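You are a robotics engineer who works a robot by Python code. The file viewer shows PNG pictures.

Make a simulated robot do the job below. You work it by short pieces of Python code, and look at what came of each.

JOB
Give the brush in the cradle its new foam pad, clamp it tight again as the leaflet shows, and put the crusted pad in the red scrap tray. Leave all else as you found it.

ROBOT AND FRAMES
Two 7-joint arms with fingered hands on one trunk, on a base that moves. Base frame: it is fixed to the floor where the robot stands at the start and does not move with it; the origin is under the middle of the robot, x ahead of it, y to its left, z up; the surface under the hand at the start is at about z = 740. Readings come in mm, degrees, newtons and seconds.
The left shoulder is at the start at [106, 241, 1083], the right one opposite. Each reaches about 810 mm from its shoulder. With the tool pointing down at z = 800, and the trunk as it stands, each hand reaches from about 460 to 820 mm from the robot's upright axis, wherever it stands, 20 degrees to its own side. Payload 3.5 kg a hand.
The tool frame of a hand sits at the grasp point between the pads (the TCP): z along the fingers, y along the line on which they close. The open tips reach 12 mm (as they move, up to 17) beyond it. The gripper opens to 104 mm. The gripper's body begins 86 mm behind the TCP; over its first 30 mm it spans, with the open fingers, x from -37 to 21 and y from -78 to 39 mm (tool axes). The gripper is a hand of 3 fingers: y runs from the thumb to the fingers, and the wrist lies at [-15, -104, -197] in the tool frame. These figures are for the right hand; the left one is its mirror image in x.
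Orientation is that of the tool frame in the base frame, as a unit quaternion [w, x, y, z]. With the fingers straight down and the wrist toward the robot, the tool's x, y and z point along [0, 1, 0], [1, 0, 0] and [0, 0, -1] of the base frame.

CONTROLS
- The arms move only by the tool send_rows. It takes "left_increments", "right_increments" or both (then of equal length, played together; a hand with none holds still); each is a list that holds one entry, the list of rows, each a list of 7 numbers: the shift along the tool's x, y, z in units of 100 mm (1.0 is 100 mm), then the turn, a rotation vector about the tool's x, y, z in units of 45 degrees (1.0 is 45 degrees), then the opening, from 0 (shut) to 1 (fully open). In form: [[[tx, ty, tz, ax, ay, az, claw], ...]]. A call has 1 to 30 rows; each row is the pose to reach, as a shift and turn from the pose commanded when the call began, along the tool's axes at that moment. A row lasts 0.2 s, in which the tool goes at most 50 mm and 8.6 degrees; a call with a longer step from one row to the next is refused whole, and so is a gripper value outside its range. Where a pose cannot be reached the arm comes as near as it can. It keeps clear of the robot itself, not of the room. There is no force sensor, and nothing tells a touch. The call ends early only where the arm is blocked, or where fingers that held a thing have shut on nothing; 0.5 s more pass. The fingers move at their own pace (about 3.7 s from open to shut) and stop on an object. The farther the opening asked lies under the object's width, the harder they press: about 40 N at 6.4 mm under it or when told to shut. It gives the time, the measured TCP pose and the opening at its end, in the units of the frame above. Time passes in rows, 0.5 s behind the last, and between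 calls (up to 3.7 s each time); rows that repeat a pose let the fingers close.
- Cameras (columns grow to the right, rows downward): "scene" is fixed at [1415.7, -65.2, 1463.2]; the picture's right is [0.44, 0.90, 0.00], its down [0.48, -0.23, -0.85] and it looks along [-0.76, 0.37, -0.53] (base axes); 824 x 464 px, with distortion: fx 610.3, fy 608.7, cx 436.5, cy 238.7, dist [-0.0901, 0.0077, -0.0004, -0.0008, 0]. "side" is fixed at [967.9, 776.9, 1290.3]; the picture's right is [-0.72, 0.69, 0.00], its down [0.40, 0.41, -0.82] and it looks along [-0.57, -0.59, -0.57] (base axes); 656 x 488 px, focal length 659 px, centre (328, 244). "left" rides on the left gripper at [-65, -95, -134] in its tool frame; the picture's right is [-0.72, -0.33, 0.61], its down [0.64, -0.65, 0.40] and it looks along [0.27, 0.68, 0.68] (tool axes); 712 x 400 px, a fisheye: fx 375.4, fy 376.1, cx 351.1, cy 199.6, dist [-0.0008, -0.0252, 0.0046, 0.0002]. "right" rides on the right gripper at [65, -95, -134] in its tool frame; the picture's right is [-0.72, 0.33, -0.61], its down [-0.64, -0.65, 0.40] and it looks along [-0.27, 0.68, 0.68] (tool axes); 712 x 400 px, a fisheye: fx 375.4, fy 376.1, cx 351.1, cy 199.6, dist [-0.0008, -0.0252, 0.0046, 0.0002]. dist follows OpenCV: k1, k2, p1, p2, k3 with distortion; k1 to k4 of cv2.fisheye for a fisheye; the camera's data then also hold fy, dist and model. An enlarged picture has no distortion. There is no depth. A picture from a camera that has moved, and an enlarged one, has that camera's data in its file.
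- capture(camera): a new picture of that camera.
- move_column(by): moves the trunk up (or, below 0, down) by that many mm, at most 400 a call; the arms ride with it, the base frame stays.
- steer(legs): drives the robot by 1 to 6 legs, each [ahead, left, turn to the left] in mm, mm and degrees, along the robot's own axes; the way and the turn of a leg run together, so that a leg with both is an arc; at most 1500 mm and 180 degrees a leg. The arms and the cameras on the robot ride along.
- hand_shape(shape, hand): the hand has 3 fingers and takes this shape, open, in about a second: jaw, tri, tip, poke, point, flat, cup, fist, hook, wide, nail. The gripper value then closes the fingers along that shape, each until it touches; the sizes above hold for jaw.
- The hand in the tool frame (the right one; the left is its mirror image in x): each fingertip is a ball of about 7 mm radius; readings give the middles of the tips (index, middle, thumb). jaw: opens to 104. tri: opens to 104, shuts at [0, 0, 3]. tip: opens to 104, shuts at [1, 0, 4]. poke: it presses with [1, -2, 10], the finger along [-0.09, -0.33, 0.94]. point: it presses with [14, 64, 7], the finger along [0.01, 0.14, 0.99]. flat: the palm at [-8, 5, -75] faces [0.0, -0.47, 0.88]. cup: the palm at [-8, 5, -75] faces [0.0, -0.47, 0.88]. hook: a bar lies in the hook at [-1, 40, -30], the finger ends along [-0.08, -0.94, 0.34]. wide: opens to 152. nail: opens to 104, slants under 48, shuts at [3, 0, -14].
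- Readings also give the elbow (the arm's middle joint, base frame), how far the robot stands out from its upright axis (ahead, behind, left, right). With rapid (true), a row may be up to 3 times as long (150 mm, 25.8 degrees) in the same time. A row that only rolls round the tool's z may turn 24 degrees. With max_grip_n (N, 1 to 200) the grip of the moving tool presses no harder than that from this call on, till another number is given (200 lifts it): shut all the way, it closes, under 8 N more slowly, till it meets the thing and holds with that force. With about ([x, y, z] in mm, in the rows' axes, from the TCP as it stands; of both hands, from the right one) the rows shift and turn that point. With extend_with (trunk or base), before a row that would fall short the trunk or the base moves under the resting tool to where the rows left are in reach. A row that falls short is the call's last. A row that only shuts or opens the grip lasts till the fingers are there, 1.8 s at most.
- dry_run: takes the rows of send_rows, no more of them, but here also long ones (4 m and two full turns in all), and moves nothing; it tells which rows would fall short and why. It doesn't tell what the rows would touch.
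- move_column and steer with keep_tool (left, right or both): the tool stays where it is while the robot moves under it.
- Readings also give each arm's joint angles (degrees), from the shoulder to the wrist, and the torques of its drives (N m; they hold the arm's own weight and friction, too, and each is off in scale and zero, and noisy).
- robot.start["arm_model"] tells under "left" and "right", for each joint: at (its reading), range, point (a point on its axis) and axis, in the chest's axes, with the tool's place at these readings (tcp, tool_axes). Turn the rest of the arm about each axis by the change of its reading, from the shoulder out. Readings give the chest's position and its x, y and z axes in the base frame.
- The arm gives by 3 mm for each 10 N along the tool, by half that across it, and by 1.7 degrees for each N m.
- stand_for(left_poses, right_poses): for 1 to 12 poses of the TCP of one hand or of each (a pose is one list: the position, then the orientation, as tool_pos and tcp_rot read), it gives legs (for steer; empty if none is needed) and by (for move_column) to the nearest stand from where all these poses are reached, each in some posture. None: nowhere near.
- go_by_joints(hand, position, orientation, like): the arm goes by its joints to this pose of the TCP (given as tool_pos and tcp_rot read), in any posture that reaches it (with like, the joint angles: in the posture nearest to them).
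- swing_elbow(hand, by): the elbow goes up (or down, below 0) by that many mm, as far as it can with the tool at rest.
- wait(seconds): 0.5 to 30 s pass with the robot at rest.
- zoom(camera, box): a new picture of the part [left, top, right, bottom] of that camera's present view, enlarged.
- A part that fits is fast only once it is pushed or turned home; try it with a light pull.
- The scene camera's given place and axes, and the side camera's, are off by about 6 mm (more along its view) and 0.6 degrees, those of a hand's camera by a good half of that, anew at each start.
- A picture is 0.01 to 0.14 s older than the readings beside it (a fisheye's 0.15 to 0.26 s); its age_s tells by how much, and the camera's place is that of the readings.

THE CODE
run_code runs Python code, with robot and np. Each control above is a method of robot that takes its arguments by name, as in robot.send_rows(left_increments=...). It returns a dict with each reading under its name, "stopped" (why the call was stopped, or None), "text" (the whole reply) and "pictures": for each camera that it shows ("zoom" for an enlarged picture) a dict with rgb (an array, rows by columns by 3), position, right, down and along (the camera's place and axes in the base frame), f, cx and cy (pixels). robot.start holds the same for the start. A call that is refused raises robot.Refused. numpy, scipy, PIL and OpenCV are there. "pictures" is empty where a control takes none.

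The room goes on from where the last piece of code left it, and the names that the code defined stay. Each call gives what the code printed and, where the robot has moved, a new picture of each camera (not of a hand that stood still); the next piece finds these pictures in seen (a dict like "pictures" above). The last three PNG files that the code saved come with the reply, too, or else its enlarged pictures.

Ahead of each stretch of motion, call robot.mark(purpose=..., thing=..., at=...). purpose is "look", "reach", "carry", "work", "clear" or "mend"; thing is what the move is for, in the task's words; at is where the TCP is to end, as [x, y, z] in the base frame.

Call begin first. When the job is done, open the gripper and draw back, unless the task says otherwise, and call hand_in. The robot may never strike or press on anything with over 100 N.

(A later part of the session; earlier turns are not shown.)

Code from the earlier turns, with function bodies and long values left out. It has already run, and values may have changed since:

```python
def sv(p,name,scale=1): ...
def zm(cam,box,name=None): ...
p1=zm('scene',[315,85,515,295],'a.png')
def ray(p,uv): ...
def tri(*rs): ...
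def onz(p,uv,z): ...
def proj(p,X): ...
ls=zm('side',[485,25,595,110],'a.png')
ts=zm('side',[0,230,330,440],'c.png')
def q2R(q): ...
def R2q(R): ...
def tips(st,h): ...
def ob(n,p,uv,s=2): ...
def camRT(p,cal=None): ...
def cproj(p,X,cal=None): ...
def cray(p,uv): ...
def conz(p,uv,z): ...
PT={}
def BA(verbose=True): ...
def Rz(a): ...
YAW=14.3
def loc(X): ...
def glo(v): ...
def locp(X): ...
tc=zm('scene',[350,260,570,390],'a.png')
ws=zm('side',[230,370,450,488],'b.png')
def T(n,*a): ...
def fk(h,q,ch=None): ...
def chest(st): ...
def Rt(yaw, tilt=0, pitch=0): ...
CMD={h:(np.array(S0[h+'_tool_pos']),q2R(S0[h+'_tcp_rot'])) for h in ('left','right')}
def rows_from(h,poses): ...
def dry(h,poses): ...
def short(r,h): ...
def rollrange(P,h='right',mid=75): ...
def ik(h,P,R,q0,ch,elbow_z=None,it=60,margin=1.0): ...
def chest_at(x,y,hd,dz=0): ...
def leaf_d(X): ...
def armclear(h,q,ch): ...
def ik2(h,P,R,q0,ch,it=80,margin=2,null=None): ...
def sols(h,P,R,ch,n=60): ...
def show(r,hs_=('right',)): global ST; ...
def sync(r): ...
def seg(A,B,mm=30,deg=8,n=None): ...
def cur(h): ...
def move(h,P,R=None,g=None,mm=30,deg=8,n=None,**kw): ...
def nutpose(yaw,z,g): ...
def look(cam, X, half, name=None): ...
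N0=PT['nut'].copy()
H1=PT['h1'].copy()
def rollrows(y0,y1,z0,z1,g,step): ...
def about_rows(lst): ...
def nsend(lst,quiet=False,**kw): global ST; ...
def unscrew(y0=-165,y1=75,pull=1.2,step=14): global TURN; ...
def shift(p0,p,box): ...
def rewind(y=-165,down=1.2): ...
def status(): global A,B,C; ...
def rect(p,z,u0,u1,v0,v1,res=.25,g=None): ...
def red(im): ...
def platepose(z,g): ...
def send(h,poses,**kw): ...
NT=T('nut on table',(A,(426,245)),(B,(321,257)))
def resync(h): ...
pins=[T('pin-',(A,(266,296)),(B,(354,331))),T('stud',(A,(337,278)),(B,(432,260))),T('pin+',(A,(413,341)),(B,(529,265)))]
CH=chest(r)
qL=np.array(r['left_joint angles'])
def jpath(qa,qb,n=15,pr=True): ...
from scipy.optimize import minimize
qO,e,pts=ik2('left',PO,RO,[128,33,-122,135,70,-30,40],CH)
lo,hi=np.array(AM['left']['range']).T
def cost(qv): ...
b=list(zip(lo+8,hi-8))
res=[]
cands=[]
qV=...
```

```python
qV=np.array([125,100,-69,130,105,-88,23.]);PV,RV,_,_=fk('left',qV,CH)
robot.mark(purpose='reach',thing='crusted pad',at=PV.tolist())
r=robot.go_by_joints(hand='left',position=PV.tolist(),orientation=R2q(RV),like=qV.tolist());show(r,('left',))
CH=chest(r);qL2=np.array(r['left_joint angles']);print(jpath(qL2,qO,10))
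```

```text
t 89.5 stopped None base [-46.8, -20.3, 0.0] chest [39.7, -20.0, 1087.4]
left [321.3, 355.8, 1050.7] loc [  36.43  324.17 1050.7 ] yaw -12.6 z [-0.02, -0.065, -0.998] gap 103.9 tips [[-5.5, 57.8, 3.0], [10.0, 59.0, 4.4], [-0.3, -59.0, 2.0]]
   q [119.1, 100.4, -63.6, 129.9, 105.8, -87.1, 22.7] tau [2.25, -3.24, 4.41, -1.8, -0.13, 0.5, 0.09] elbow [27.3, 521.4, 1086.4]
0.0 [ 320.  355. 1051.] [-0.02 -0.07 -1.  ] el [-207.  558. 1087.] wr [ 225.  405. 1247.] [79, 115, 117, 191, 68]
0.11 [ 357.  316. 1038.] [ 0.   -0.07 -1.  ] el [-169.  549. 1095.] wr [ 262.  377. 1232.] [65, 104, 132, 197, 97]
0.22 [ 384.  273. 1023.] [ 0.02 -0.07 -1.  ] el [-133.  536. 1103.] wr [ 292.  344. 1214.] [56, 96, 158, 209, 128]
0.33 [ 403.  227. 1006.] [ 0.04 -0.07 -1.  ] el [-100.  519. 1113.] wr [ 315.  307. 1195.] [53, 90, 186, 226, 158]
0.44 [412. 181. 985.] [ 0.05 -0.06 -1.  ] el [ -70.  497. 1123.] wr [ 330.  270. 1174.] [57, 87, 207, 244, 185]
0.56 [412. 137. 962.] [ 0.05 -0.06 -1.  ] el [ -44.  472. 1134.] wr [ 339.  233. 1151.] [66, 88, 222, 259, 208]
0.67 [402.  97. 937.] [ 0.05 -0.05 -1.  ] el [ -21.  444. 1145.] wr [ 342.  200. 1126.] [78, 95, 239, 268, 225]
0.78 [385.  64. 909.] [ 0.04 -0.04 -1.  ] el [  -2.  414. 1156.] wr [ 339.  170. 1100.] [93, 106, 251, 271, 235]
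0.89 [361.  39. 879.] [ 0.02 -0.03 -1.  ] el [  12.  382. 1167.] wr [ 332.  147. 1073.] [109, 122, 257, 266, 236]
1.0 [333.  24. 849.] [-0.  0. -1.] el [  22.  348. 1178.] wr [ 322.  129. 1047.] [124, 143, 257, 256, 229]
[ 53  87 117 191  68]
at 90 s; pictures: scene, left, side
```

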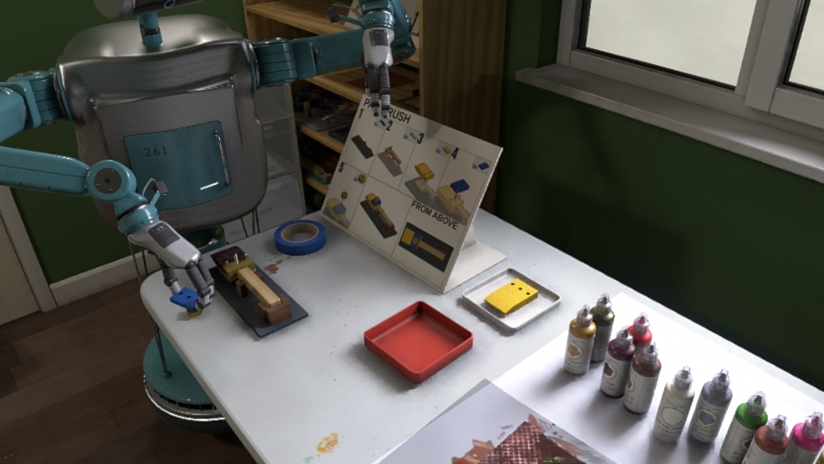

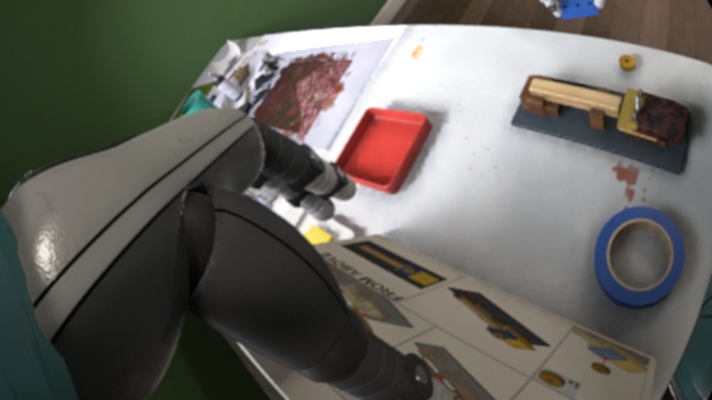

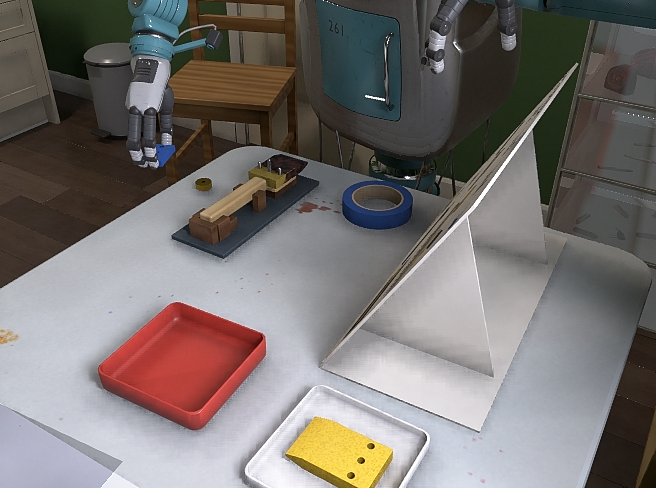

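```python
PO=glo([-16,0.6,835]);RO=Rt(YAW-90-0.5)
qO,e,pts=ik2('left',PO,RO,[126,33,-126,130,66,-27,32],CH);print(qO,e,loc(pts[3]),jpath(qL2,qO,12,False))
robot.mark(purpose='reach',thing='crusted pad',at=PO.tolist())
r=robot.go_by_joints(hand='left',position=PO.tolist(),orientation=R2q(RO),like=qO.tolist());show(r,('left','right'))
CMD['left']=(PO,RO);print(resync('left'))
B=look('scene',N0+[-15,0,-5],50,'b.png');A=look('side',N0+[-15,0,-5],50,'a.png');C=look('left',N0+[-15,0,-20],110,'c.png')
print([loc(t) for t in tips(r,'left')])
for p in (A,B,C): print([cproj(p,t).round() for t in tips(r,'left')],[cproj(p,x).round() for x in pins])
```

```text
[ 128.67   34.34 -128.68  129.93   72.79  -23.65   26.65] 0.023200450811289432 [  24.09  344.17 1175.34] [ 53  85 117 191  68]
t 92.3 stopped None base [-46.7, -20.3, 0.0] chest [39.2, -20.3, 1089.3]
left [350.2, 28.0, 833.9] loc [-16.53  -0.61 833.9 ] yaw -76.4 z [-0.004, 0.002, -1.0] gap 103.9 tips [[-5.5, 57.8, 3.0], [10.0, 59.0, 4.4], [-0.3, -59.0, 2.0]]
   q [126.0, 35.4, -126.4, 129.4, 73.6, -25.6, 24.5] tau [10.91, -0.57, 4.93, 0.16, 0.03, 0.52, 0.01] elbow [303.3, 378.9, 1166.3]
right [503.7, -66.5, 833.1] loc [ 108.87 -130.1   833.1 ] yaw 35.1 z [0.0, 0.0, -1.0] gap 50.9 tips [[5.5, 31.5, 3.5], [-11.3, 31.6, 4.4], [0.9, -34.9, 3.2]]
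   q [111.4, 30.2, -109.4, 106.7, -119.5, 47.9, -123.9] tau [13.42, 0.04, 6.96, 0.08, -0.18, -0.22, -0.07] elbow [331.3, -385.2, 1112.8]
[[-0.5  -0.3   0.13]
 [ 0.95  0.25  0.53]
 [ 0.22  0.07  0.13]]
[array([-22.8 , -58.33, 830.78]), array([ -7.32, -59.73, 829.32]), array([-16.07,  58.39, 832.05])]
[array([145.,  94.]), array([104., 120.]), array([522., 207.])] [array([226., 275.]), array([290., 258.]), array([358., 315.])]
[array([134., 227.]), array([157., 262.]), array([603.,  65.])] [array([361., 312.]), array([431., 248.]), array([518., 253.])]
[array([121.,  18.]), array([71., 65.]), array([368., 638.])] [array([195., 281.]), array([203., 355.]), array([274., 470.])]
at 92 s; pictures: scene, left, side, b.png, a.png, c.png
```

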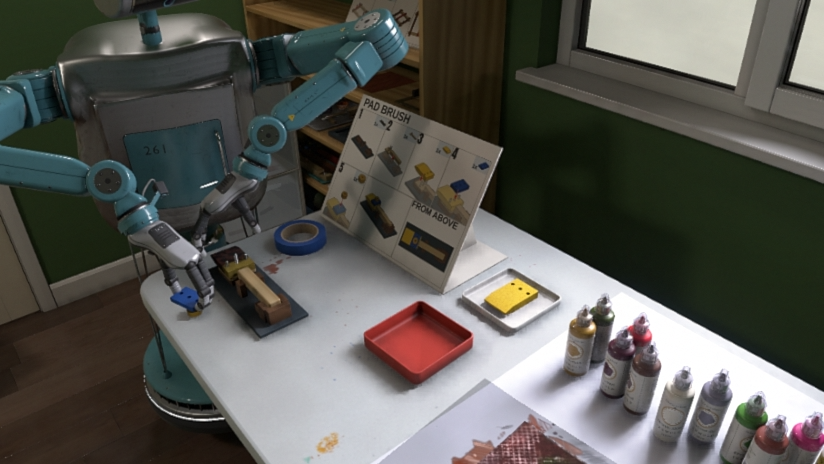

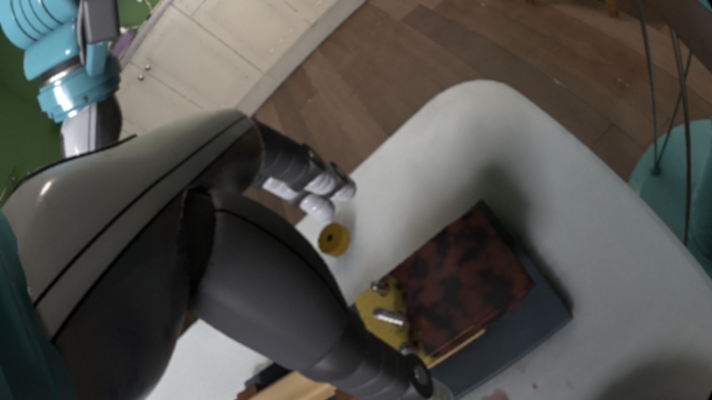

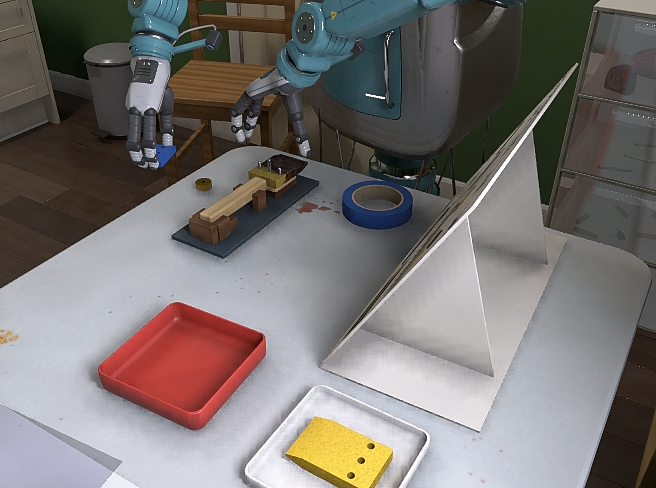

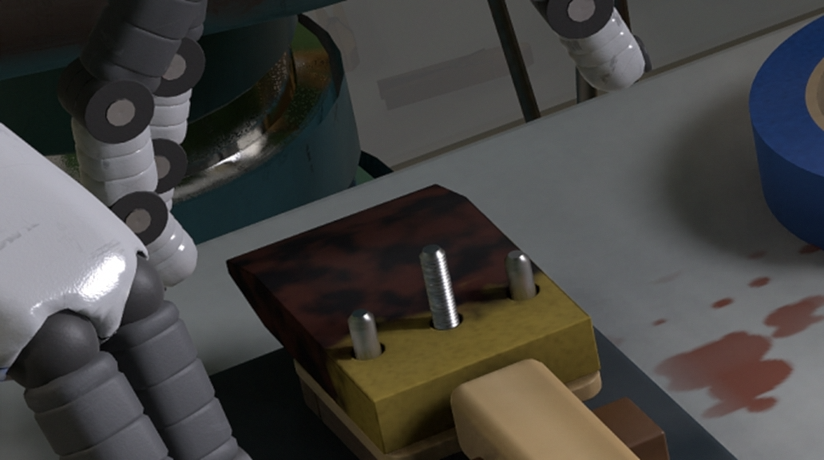

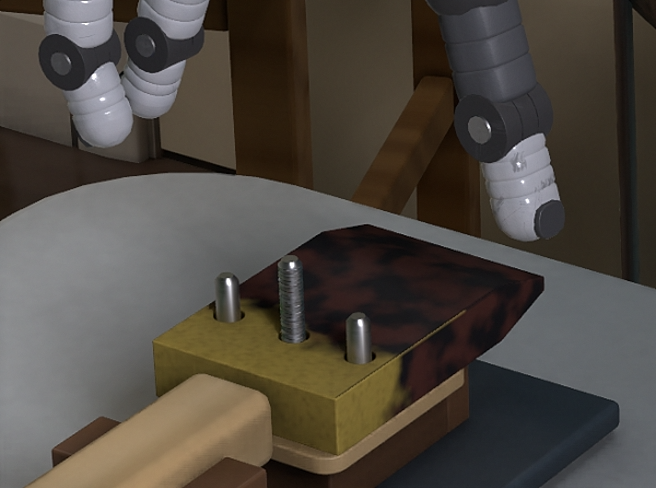

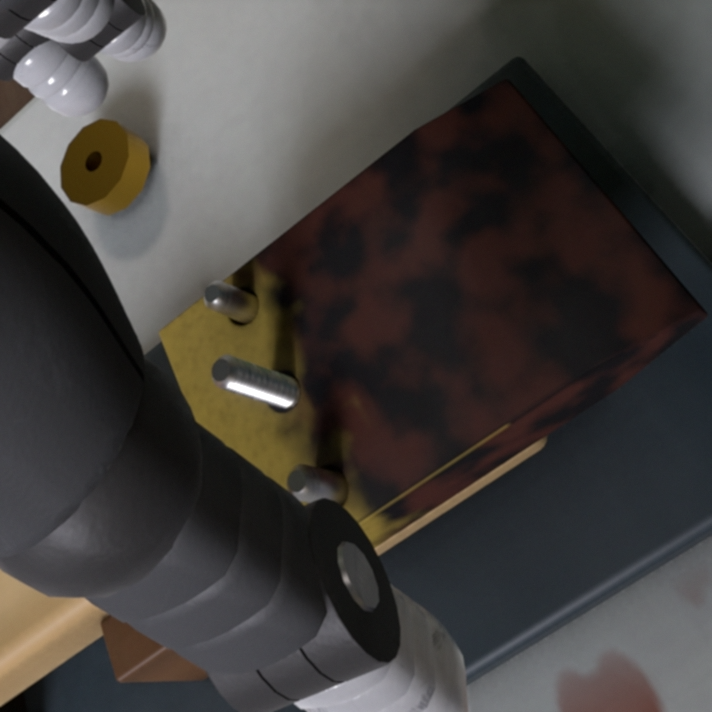

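```python
LC=[(C,(214,295),pins[0]),(C,(222,369),pins[1]),(C,(297,481),pins[2]),(C,(94,161),NT),(C,(79,86),tips(r,'left')[1])]
CMD['left']=(PO+[.2,0,.25],RO)
def op(z,g): return (np.array([PO[0],PO[1],z]),RO,g)
robot.mark(purpose='reach',thing='crusted pad',at=op(788,0)[0].tolist())
r=send('left',[op(z,74/104) for z in (820,805,794,788)]+[op(788,0)],max_grip_n=8)
B=look('scene',N0+[-15,0,-15],50,'b.png');A=look('side',N0+[-15,0,-15],50,'a.png');C=look('left',N0+[-15,0,-20],110,'c.png')
print([loc(t) for t in tips(r,'left')],armclear('left',r['left_joint angles'],chest(r)))
```

```text
t 94.9 stopped None base [-46.8, -20.3, 0.0] chest [37.8, -19.5, 1088.9]
left [349.2, 29.4, 788.5] loc [-17.15   0.99 788.5 ] yaw -76.2 z [-0.004, -0.0, -1.0] gap 52.1 tips [[-5.9, 32.1, 4.3], [11.1, 33.9, 4.1], [-0.7, -33.2, 3.3]]
   q [116.1, 35.3, -125.7, 126.9, 61.0, -26.5, 29.4] tau [10.4, -0.8, 5.02, 0.77, -0.1, 0.54, 0.06] elbow [314.2, 377.1, 1121.3]
{"left joints allow a turn about the tool's z of": [0.0, -130.0]}
   err [-1.22  0.09  0.5 ] [-0.03  0.23 -0.02]
[array([-23.36, -31.05, 784.21]), array([ -6.38, -33.  , 784.34]), array([-17.57,  34.2 , 785.22])] [93, 96, 228, 226]
at 95 s; pictures: scene, left, side, b.png, a.png, c.png
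```

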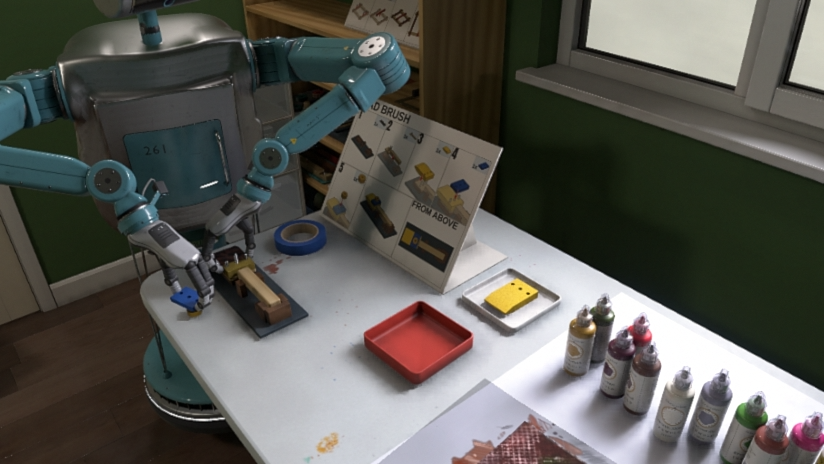

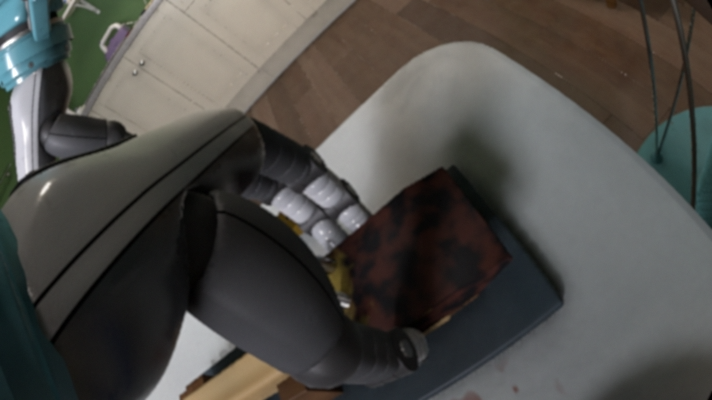

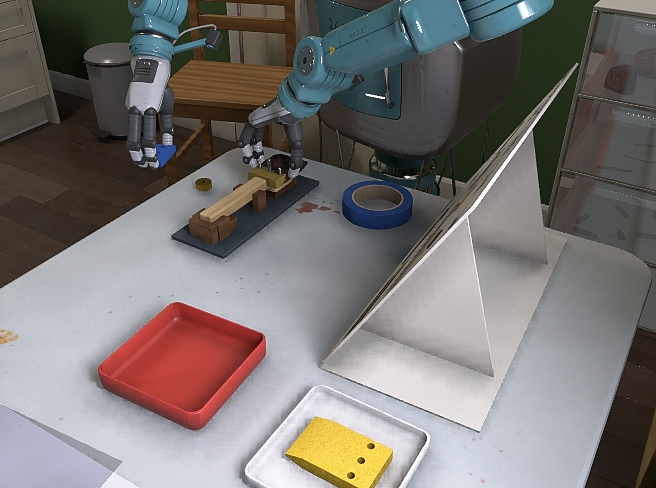

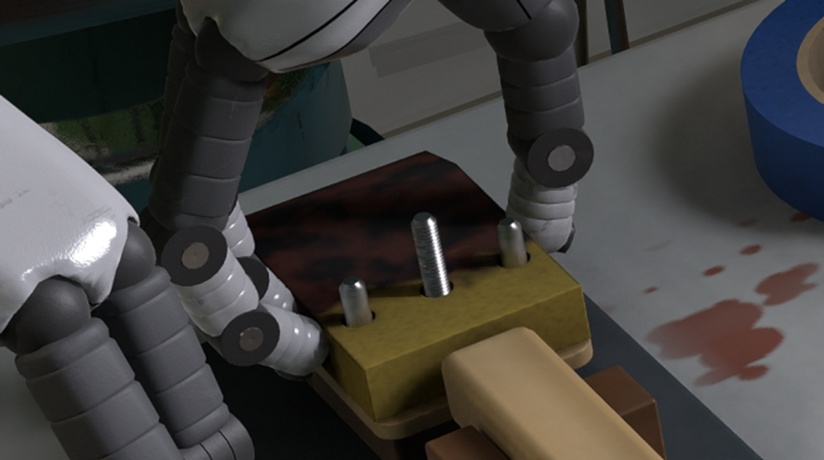

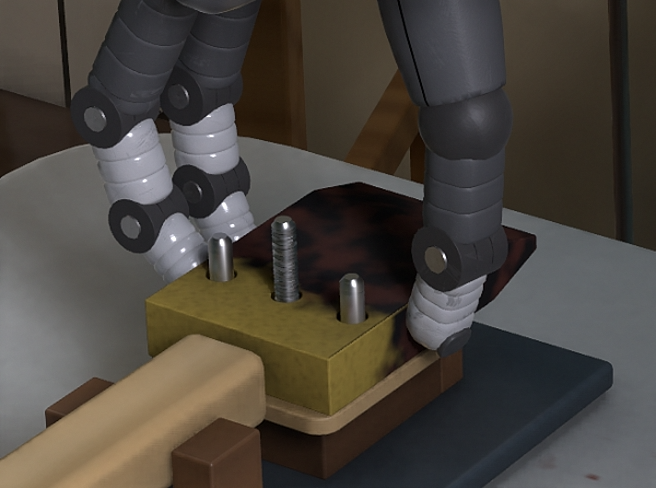

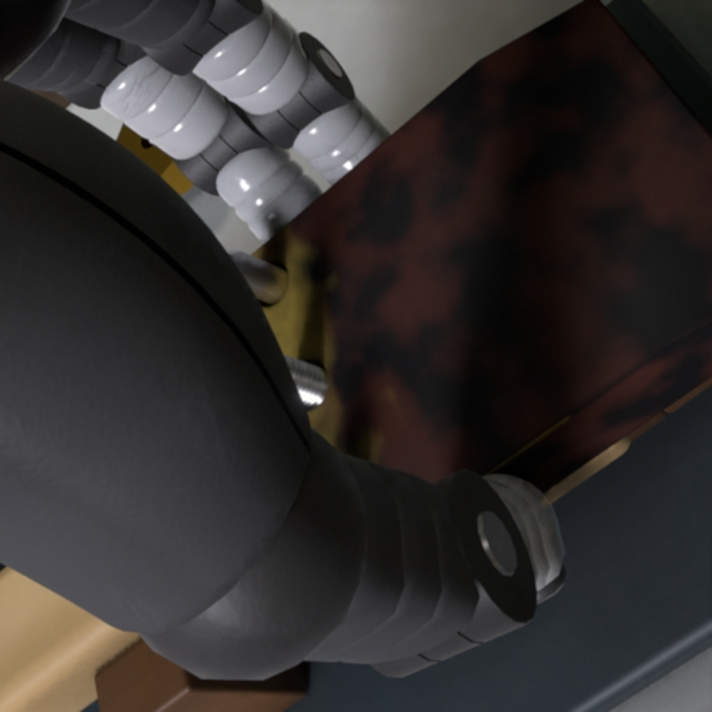

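```python
robot.mark(purpose='carry',thing='crusted pad',at=op(842,0)[0].tolist())
r=send('left',[op(788+d,0) for d in (3,8,14,21,29,37,45,54)])
B=look('scene',N0+[-15,0,0],60,'b.png');A=look('side',N0+[-15,0,0],60,'a.png')
print(armclear('left',r['left_joint angles'],chest(r)))
CH=chest(r);qL3=np.array(r['left_joint angles'])
rc=[T('red c1',(ts,(353,181)),(tc,(82,260))),T('red c2',(ts,(524,247)),(tc,(270,145))),T('red c3',(ts,(386,398)),(tc,(452,262))),T('red c4',(ts,(199,312)),(tc,(256,396)))]
RC=np.mean(rc,0);print(RC,loc(RC))
T('leaf top -x',(ls,(547,224)),(p1,(302,21)));T('leaf bot',(ws,(270,130)),(tc,(351,122)))
lt1=look('side',[548,517,1003],30,'c.png');
```

```text
t 96.9 stopped None base [-46.8, -20.3, 0.0] chest [39.4, -19.3, 1087.6]
left [350.1, 29.1, 842.6] loc [-16.36   0.48 842.6 ] yaw -76.2 z [-0.002, -0.002, -1.0] gap 51.3 tips [[-5.9, 32.1, 4.3], [10.4, 33.3, 4.4], [-0.7, -33.2, 3.3]]
   q [128.1, 35.5, -126.4, 130.1, 76.0, -25.6, 23.7] tau [10.49, -1.3, 4.6, -0.47, 0.02, 0.6, 0.03] elbow [302.2, 378.0, 1173.3]
{"left joints allow a turn about the tool's z of": [0.0, -130.0]}
   err [-0.32 -0.21  0.6 ] [-0.13  0.1  -0.02]
[122, 138, 253, 251]
red c1 [652.58 191.8  769.19] [316.94  83.43 769.19] [1.4, 1.4]
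red c2 [614.25 312.81 769.63] [309.68 210.15 769.63] [0.0, 0.0]
red c3 [738.92 351.75 770.87] [440.11 217.09 770.87] [0.4, 0.4]
red c4 [777.07 227.96 770.23] [446.5   87.71 770.23] [0.1, 0.1]
[695.7  271.08 769.98] [378.31 149.6  769.98]
leaf top -x [ 138.51  403.21 1002.67] [-128.98  415.26 1002.67] [0.7, 0.7]
leaf bot [583.74 376.62 742.31] [295.88 279.52 742.31] [0.3, 0.3]
at 97 s; pictures: scene, left, side, b.png, a.png, c.png
```

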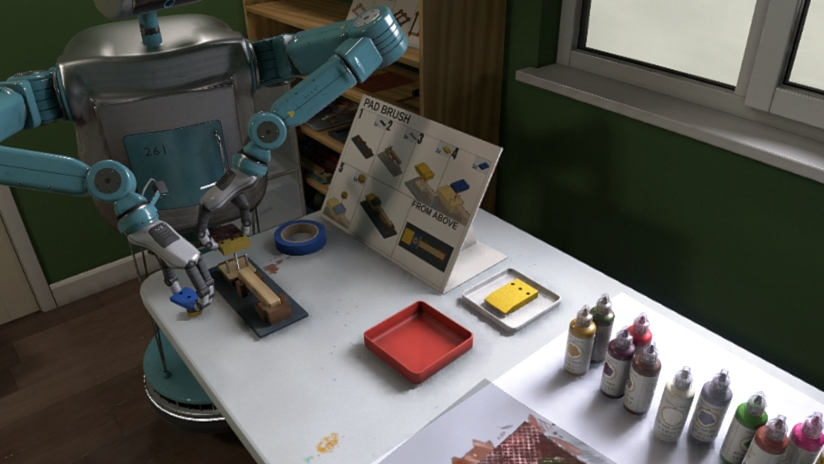

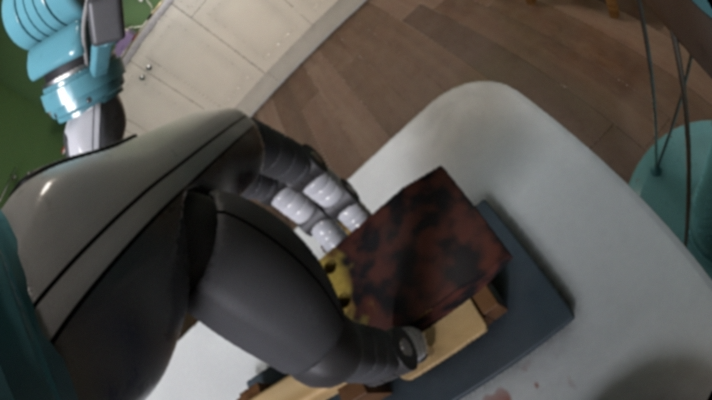

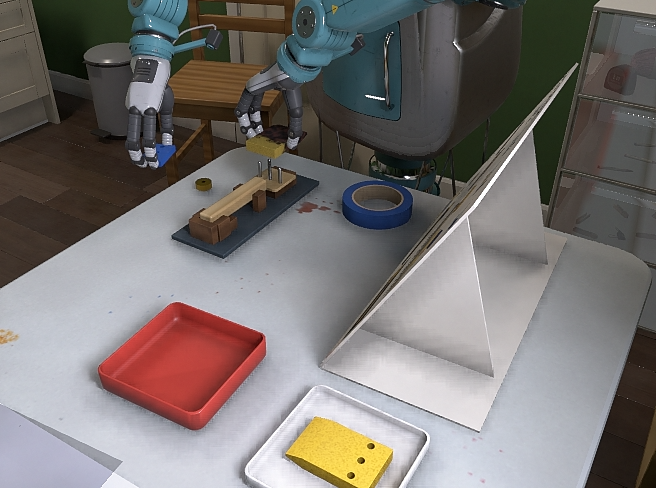

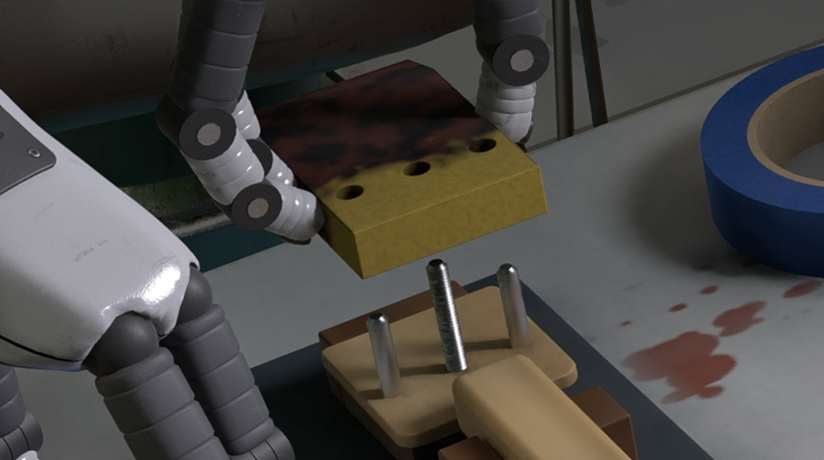

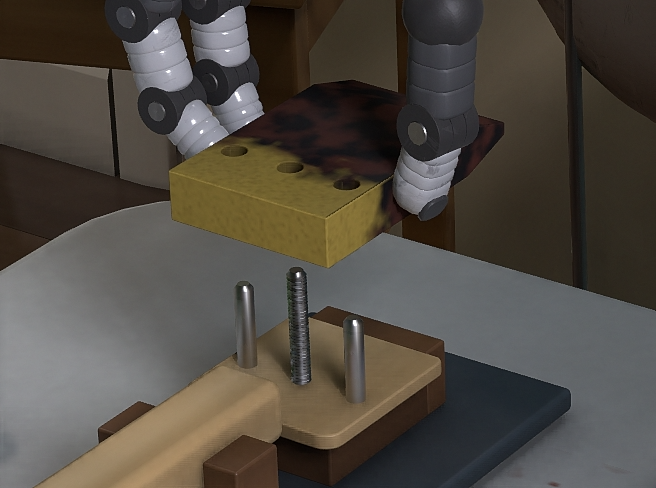

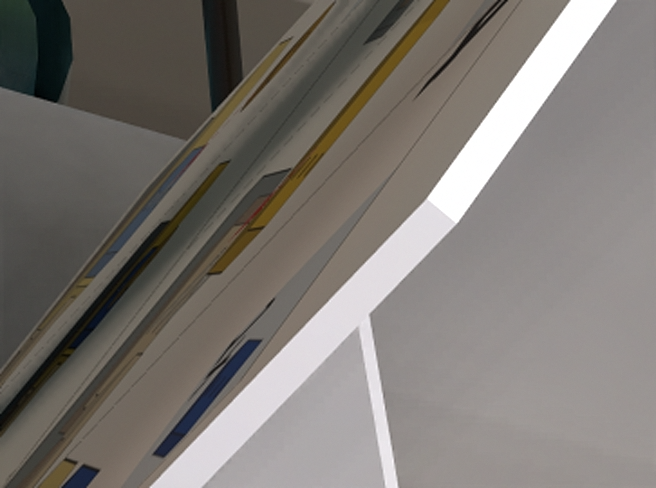

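```python
T('leaf top +x',(lt1,(427,200)),(p1,(599,138)))
pins=[T('pin-',(A,(244,284)),(B,(376,315))),T('stud',(A,(296,270)),(B,(436,262))),T('pin+',(A,(353,319)),(B,(506,267)))]
RR=Rt(YAW-5);PR=glo([377,157,0])
def rp(z,g): return (np.array([PR[0],PR[1],z]),RR,g)
qR,e,pts=ik2('left',rp(825,0)[0],RR,[116,24,-128,55,85,-38,32],CH);print(qR,e)
print(jpath(qL3,qR,12))
qR2,e,pts=ik2('left',rp(759,0)[0],RR,qR,CH);print(qR2,e,armclear('left',qR2,CH))
d=PT['h2']-PT['h0'];PY=np.degrees(np.arctan2(d[1],d[0]))+90;print(PY,loc(H1))
for tilt,back in ((15,36),(20,36),(25,36),(20,30)):
    RNW=Rt(PY-90,tilt);PN=H1+Rz(PY)@[-back,0,0];PN[2]=758.5
    for q0 in (qR2,[108,28,-140,41,88,-34,40]):
        qN,e,pts=ik2('left',PN,RNW,q0,CH);print(tilt,back,qN,round(e,1),loc(pts[3]),loc(pts[5]),armclear('left',qN,CH))
```

```text
leaf top +x [ 538.16  518.77 1004.71] [ 286.83  428.53 1004.71] [0.6, 0.6]
pin- [370.51  14.53 800.47] [ -0.18 -18.68 800.47] [0.1, 0.1]
stud [366.21  33.99 810.55] [  0.46   1.23 810.55] [0.0, 0.0]
pin+ [361.48  53.32 800.1 ] [  0.65  21.13 800.1 ] [0.2, 0.2]
[ 114.16   28.92 -127.64   58.31   87.2   -38.86   48.67] 0.0010096115026294486
0.0 [350.  30. 842.] [-0.  0. -1.] el [  23.  350. 1173.] wr [ 340.  135. 1040.] [122, 138, 253, 251, 225]
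0.09 [392.  38. 836.] [-0.01  0.02 -1.  ] el [  26.  347. 1168.] wr [ 370.  137. 1035.] [122, 135, 256, 262, 226]
0.18 [433.  49. 831.] [-0.02  0.03 -1.  ] el [  28.  343. 1163.] wr [ 398.  142. 1031.] [121, 132, 256, 270, 224]
0.27 [472.  65. 826.] [-0.02  0.04 -1.  ] el [  31.  340. 1158.] wr [ 426.  150. 1028.] [120, 129, 254, 276, 221]
0.36 [509.  83. 822.] [-0.03  0.04 -1.  ] el [  33.  336. 1153.] wr [ 453.  159. 1025.] [119, 126, 250, 280, 215]
0.45 [544. 105. 819.] [-0.04  0.04 -1.  ] el [  35.  333. 1148.] wr [ 478.  171. 1022.] [118, 124, 244, 281, 207]
0.55 [576. 129. 818.] [-0.04  0.04 -1.  ] el [  37.  330. 1142.] wr [ 501.  185. 1021.] [117, 121, 236, 280, 197]
0.64 [606. 155. 817.] [-0.04  0.03 -1.  ] el [  39.  326. 1137.] wr [ 523.  201. 1019.] [115, 118, 220, 276, 185]
0.73 [632. 184. 817.] [-0.04  0.03 -1.  ] el [  41.  323. 1131.] wr [ 542.  218. 1019.] [113, 116, 202, 270, 172]
0.82 [656. 214. 819.] [-0.03  0.02 -1.  ] el [  42.  320. 1126.] wr [ 559.  236. 1019.] [110, 113, 184, 262, 158]
0.91 [676. 245. 821.] [-0.02  0.01 -1.  ] el [  44.  316. 1120.] wr [ 574.  256. 1020.] [108, 111, 166, 252, 143]
1.0 [693. 278. 825.] [ 0.  0. -1.] el [  45.  313. 1114.] wr [ 587.  276. 1022.] [106, 109, 151, 239, 128]
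[106 109 151 239 128]
[ 106.01   26.05 -128.8    52.41   85.03  -32.66   50.83] 0.19079344014508973 [94, 97, 121, 208]
104.15020856855237 [396.87 388.08 760.74]
15 36 [ 104.06   35.68 -132.09   42.32   86.98  -33.72   33.13] 0.0 [  37.44  348.67 1063.9 ] [292.28 315.92 952.92] [46, 24, 9, 62]
15 36 [ 105.67   34.35 -138.06   42.3    91.95  -31.71   33.15] 0.0 [  39.2   343.84 1069.08] [292.3  315.92 952.93] [53, 24, 9, 62]
20 36 [ 104.7    33.3  -135.54   42.75   82.25  -35.63   38.04] 0.0 [  40.74  337.72 1065.6 ] [292.24 299.12 949.01] [56, 37, 16, 66]
20 36 [ 106.3    31.79 -141.83   42.8    87.28  -33.44   38.44] 0.1 [  42.46  332.16 1071.01] [292.17 299.13 948.99] [63, 37, 16, 66]
25 36 [ 104.77   30.76 -138.43   42.52   78.47  -37.91   41.69] 0.0 [  43.7   325.72 1065.04] [292.19 282.72 943.64] [65, 49, 23, 69]
25 36 [ 106.32   29.1  -144.94   42.56   83.64  -35.63   42.31] 0.1 [  45.32  319.49 1070.4 ] [292.15 282.7  943.69] [73, 49, 23, 69]
20 30 [ 104.54   33.84 -135.34   42.41   82.68  -35.27   37.03] 0.0 [  39.95  340.42 1064.93] [292.24 305.12 949.  ] [53, 31, 12, 61]
20 30 [ 106.14   32.37 -141.6    42.47   87.67  -33.12   37.41] 0.1 [  41.69  335.04 1070.28] [292.15 305.14 949.01] [61, 31, 12, 61]
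at 97 s; pictures: none, as the robot has not moved
```

```python
robot.mark(purpose='carry',thing='crusted pad',at=rp(760,0)[0].tolist())
r=robot.go_by_joints(hand='left',position=rp(825,0)[0].tolist(),orientation=R2q(RR),like=qR.tolist());show(r,('left',))
CMD['left']=(rp(825,0)[0],RR)
assert not r['stopped'] and r['left_finger_gap']>45 and min(armclear('left',r['left_joint angles'],chest(r)))>60
r=send('left',[rp(z,0) for z in (805,785,771,763,759.5)])
print(armclear('left',r['left_joint angles'],chest(r)))
B=look('scene',RC,75,'b.png');A=look('side',RC,110,'a.png')
```

```text
t 99.3 stopped None base [-46.8, -20.3, 0.0] chest [39.3, -19.3, 1088.0]
left [691.6, 277.8, 825.6] loc [375.99 157.12 825.6 ] yaw 9.2 z [-0.003, -0.003, -1.0] gap 51.4 tips [[-5.9, 32.1, 4.3], [10.4, 33.3, 4.4], [-0.7, -33.2, 3.3]]
   q [113.2, 29.5, -125.4, 58.1, 86.1, -39.9, 47.9] tau [15.6, -1.55, 3.94, -1.84, -0.32, 0.5, 0.09] elbow [330.4, 348.2, 1111.6]
t 100.6 stopped None base [-46.8, -20.3, 0.0] chest [40.3, -19.7, 1087.1]
left [692.0, 278.0, 759.3] loc [376.43 157.22 759.3 ] yaw 9.1 z [-0.003, -0.0, -1.0] gap 51.4 tips [[-5.9, 32.1, 4.3], [10.4, 33.3, 4.4], [-0.7, -33.2, 3.3]]
   q [104.0, 27.8, -122.2, 52.7, 80.6, -35.6, 49.7] tau [15.76, -0.64, 4.04, -1.9, -0.32, 0.48, 0.11] elbow [336.1, 340.3, 1066.0]
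{"left joints allow a turn about the tool's z of": [10.0, -50.0]}
   err [-0.61  0.07 -0.2 ] [-0.01  0.16 -0.22]
[84, 87, 122, 209]
at 101 s; pictures: scene, left, side, b.png, a.png
```

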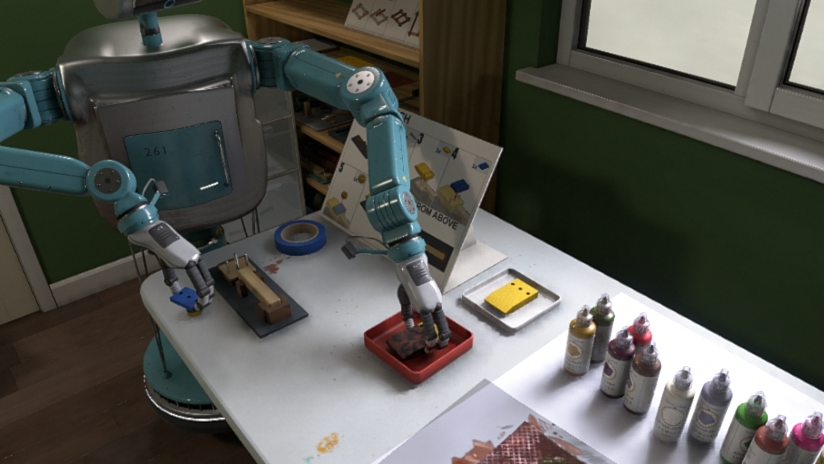

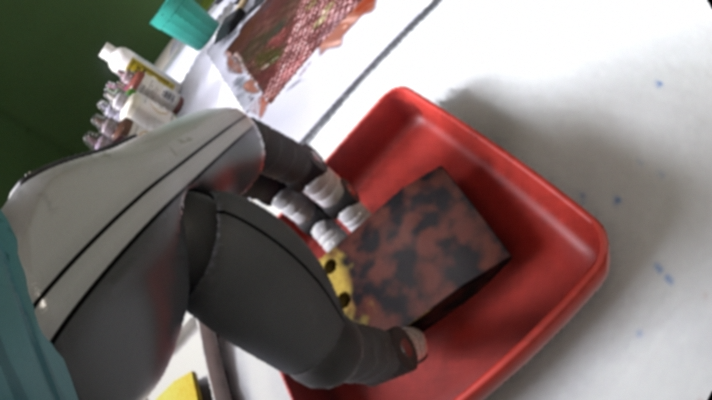

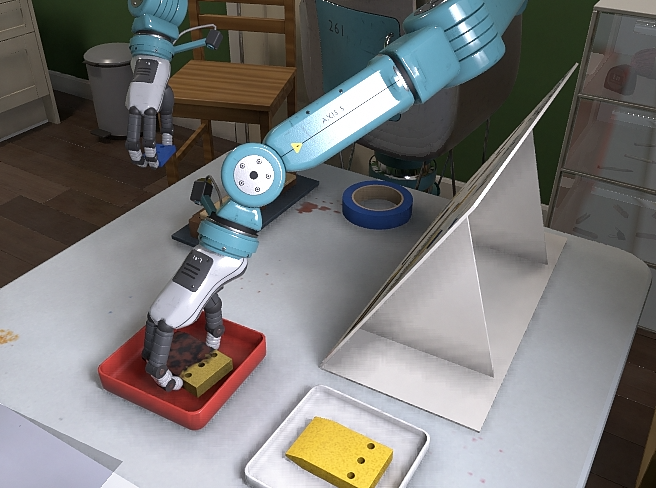

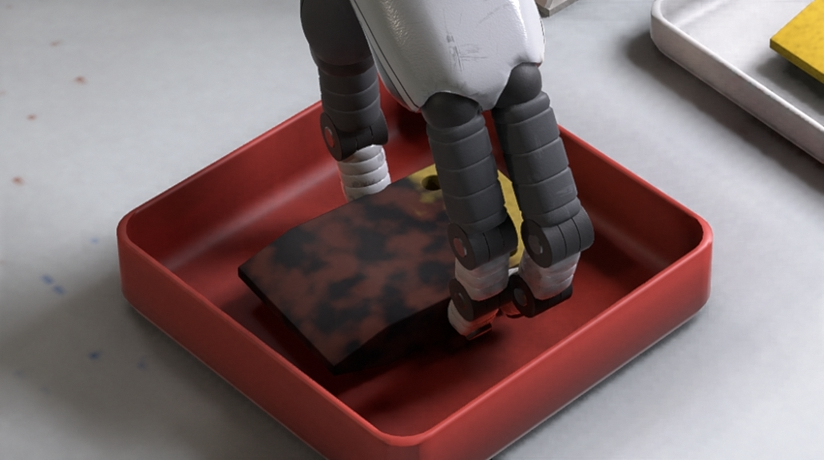

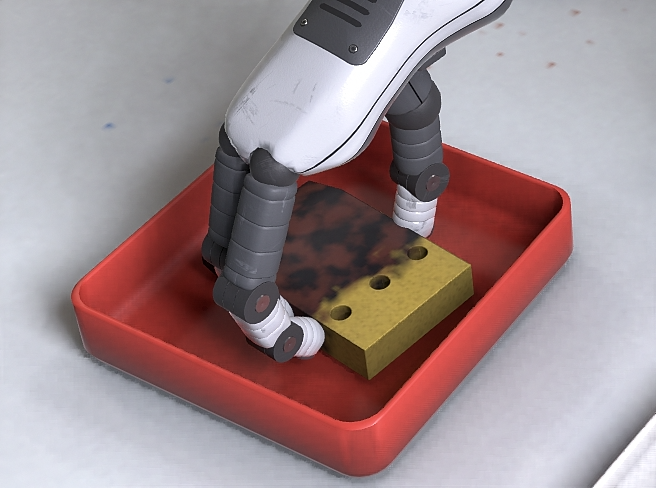

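```python
CH=chest(r)
for tilt,back in ((15,34),(18,34),(20,34),(20,30)):
    for z in (788,835):
        Ri=Rt(YAW-90-1,tilt);Pi=glo([-back,1,z])
        q,e,pts=ik2('left',Pi,Ri,[122,27,-128,138,35,-48,55],CH,margin=0);print(tilt,back,z,q,round(e,1),loc(pts[3]).round(),pts[5].round(),armclear('left',q,CH))
    print(dry('left',[rp(825,0),(glo([150,60,840]),Rt(YAW-50,tilt),0),(glo([-back,1,840]),Ri,0),(glo([-back,1,788]),Ri,0)])['text'][:330])
```

```text
15 34 788 [ 116.17   30.57 -127.8   139.18   26.65  -44.67   56.33] 0.0 [  43.  321. 1122.] [273. 118. 982.] [107, 110, 226, 214]
15 34 835 [ 125.92   31.48 -125.47  142.32   37.57  -42.41   54.5 ] 0.0 [  32.  328. 1167.] [ 273.  118. 1029.] [128, 143, 248, 237]
every row is in reach
left fingertips at the last pose, as now bent (base frame): [[336.0, -8.0, 783.0], [352.0, -4.0, 787.0], [326.0, 59.0, 785.0]]
18 34 788 [ 115.19   29.65 -127.76  140.56   23.23  -48.98   57.53] 0.0 [  45.  316. 1118.] [264. 116. 980.] [107, 110, 224, 212]
18 34 835 [ 124.82   30.65 -124.92  143.85   34.    -46.75   56.1 ] 0.0 [  34.  323. 1163.] [ 264.  116. 1027.] [128, 142, 247, 234]
every row is in reach
left fingertips at the last pose, as now bent (base frame): [[336.0, -8.0, 782.0], [352.0, -4.0, 788.0], [326.0, 59.0, 785.0]]
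20 34 788 [ 114.55   28.91 -127.85  141.41   21.06  -51.87   58.21] 0.1 [  46.  312. 1115.] [257. 115. 979.] [107, 110, 224, 210]
20 34 835 [ 121.08   31.56 -121.53  144.     34.62  -50.7    52.45] 2.9 [  38.  326. 1147.] [ 261.  113. 1026.] [121, 127, 248, 234]
left hand would fall short: row 3 (row 3: joint 4 at its end (1 is at the shoulder); short by 11.0 mm and 2.0 degrees; another posture of the arm reaches the last pose; with extend_with the robot looks for a place from which the rows are in reach)
left fingertips at the last pose, as now bent (base frame): [[336.0, -8.0, 782.0],
20 30 788 [ 114.85   29.27 -127.98  140.82   21.38  -50.91   57.71] 0.0 [  45.  314. 1116.] [261. 116. 979.] [107, 110, 224, 210]
20 30 835 [ 123.71   30.72 -124.25  144.     32.77  -48.95   55.28] 0.7 [  35.  323. 1158.] [ 262.  115. 1026.] [127, 138, 246, 233]
every row is in reach
left fingertips at the last pose, as now bent (base frame): [[340.0, -7.0, 782.0], [356.0, -3.0, 788.0], [330.0, 60.0, 785.0]]
at 101 s; pictures: scene, side
```

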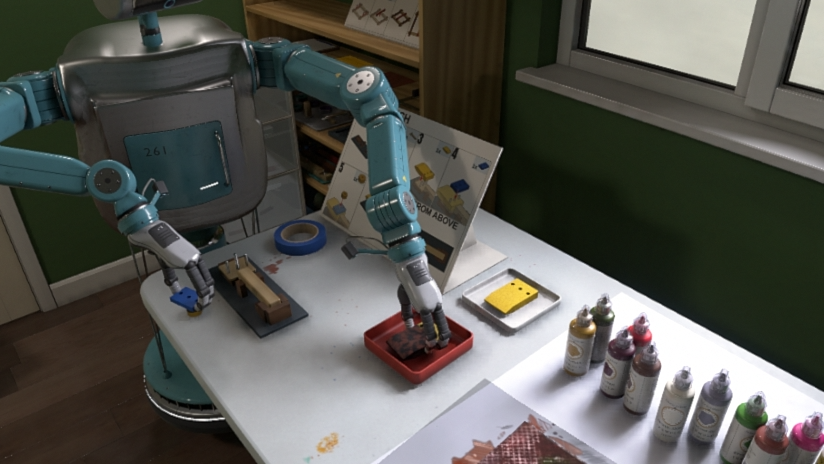

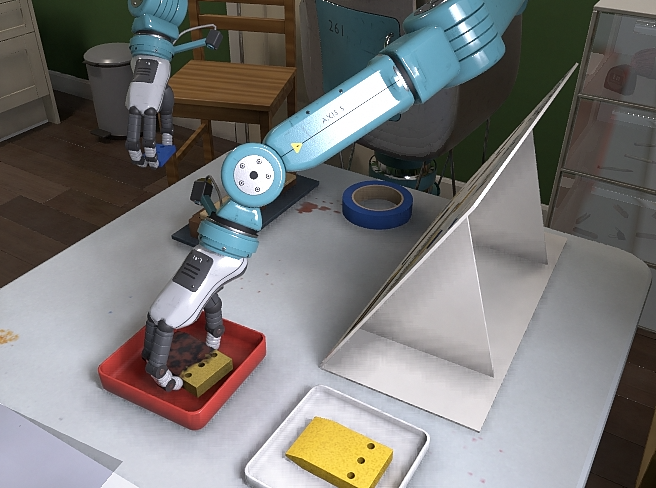

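```python
g=74/104
robot.mark(purpose='clear',thing='crusted pad',at=rp(805,0)[0].tolist())
r=send('left',[rp(758.6,0),rp(758.6,g),rp(768,g),rp(786,g),rp(805,g)])
CH=chest(r);qa=np.array(r['left_joint angles'])
TILT=17;RNW=Rt(PY-90,TILT);PN=H1+Rz(PY)@[-32,0,0];PN[2]=759.0
PH=PN-RNW[:,2]*36
qH,e,pts=ik2('left',PH,RNW,[112,32,-138,48,88,-37,38],CH);print(qH,e)
c=jpath(qa,qH,8);print(c)
assert min(c)>18
robot.mark(purpose='reach',thing='new foam pad',at=PH.tolist())
r=robot.go_by_joints(hand='left',position=PH.tolist(),orientation=R2q(RNW),like=qH.tolist());show(r,('left',))
CMD['left']=(PH,RNW);print(armclear('left',r['left_joint angles'],chest(r)))
B=look('scene',PN+[0,0,15],55,'b.png');A=look('side',PN+[0,0,15],85,'a.png');C=look('left',PN,110,'c.png')
for p in (A,B,C): print([cproj(p,t).round() for t in tips(r,'left')],[cproj(p,PT['h%d'%i]).round() for i in range(3)])
```

```text
t 103.1 stopped None base [-46.8, -20.3, 0.0] chest [39.3, -19.3, 1088.0]
left [692.8, 276.9, 805.1] loc [376.93 155.95 805.1 ] yaw 9.1 z [0.0, 0.0, -1.0] gap 73.9 tips [[-5.4, 43.5, 3.8], [11.0, 43.7, 3.8], [-0.2, -45.5, 2.3]]
   q [109.6, 29.6, -122.3, 56.9, 82.4, -39.5, 48.8] tau [14.84, -1.27, 4.0, -2.04, -0.14, 0.42, 0.0] elbow [333.7, 347.7, 1096.2]
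{"left joints allow a turn about the tool's z of": [40.0, -50.0]}
   err [ 0.19 -1.03  0.1 ] [ 0.    0.   -0.22]
[ 111.35   34.99 -138.96   47.68   87.68  -36.14   36.46] 0.020849401925889778
0.0 [693. 278. 806.] [-0. -0. -1.] el [  46.  315. 1095.] wr [ 587.  276. 1003.] [92, 95, 142, 230, 120]
0.14 [691. 304. 801.] [-0.01  0.04 -1.  ] el [  45.  319. 1095.] wr [587. 293. 999.] [88, 91, 124, 210, 96]
0.29 [689. 331. 798.] [-0.02  0.08 -1.  ] el [  44.  324. 1095.] wr [587. 311. 996.] [85, 88, 106, 189, 73]
0.43 [686. 358. 795.] [-0.03  0.12 -0.99] el [  43.  329. 1095.] wr [585. 328. 993.] [82, 85, 90, 168, 52]
0.57 [682. 385. 793.] [-0.04  0.16 -0.99] el [  42.  333. 1095.] wr [583. 346. 990.] [78, 80, 73, 148, 34]
0.71 [677. 412. 793.] [-0.05  0.2  -0.98] el [  41.  338. 1095.] wr [581. 363. 989.] [75, 75, 58, 127, 24]
0.86 [671. 439. 793.] [-0.06  0.24 -0.97] el [  40.  343. 1095.] wr [578. 381. 987.] [72, 67, 43, 106, 25]
1.0 [665. 466. 793.] [-0.07  0.28 -0.96] el [  38.  347. 1095.] wr [575. 398. 986.] [69, 51, 29, 86, 24]
[69 51 29 86 24]
t 104.0 stopped None base [-46.8, -20.3, 0.0] chest [39.5, -19.5, 1088.4]
left [664.7, 464.6, 794.0] loc [396.06 344.78 794.  ] yaw 14.2 z [-0.07, 0.277, -0.958] gap 73.9 tips [[-5.4, 43.5, 3.8], [11.0, 43.7, 3.8], [-0.2, -45.5, 2.3]]
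   q [109.4, 36.9, -132.4, 47.8, 82.8, -38.2, 36.0] tau [15.3, -0.53, 3.21, -2.52, -0.38, 0.21, 0.09] elbow [313.3, 385.2, 1086.2]
[60, 50, 28, 85]
[array([185., 349.]), array([239., 365.]), array([385., 113.])] [array([477., 327.]), array([439., 382.]), array([401., 440.])]
[array([502., 291.]), array([548., 250.]), array([257., 114.])] [array([438., 193.]), array([494., 227.]), array([552., 263.])]
[array([160.,  67.]), array([ 99., 120.]), array([344., 543.])] [array([261., 511.]), array([220., 413.]), array([187., 329.])]
at 104 s; pictures: scene, left, side, b.png, a.png, c.png
```

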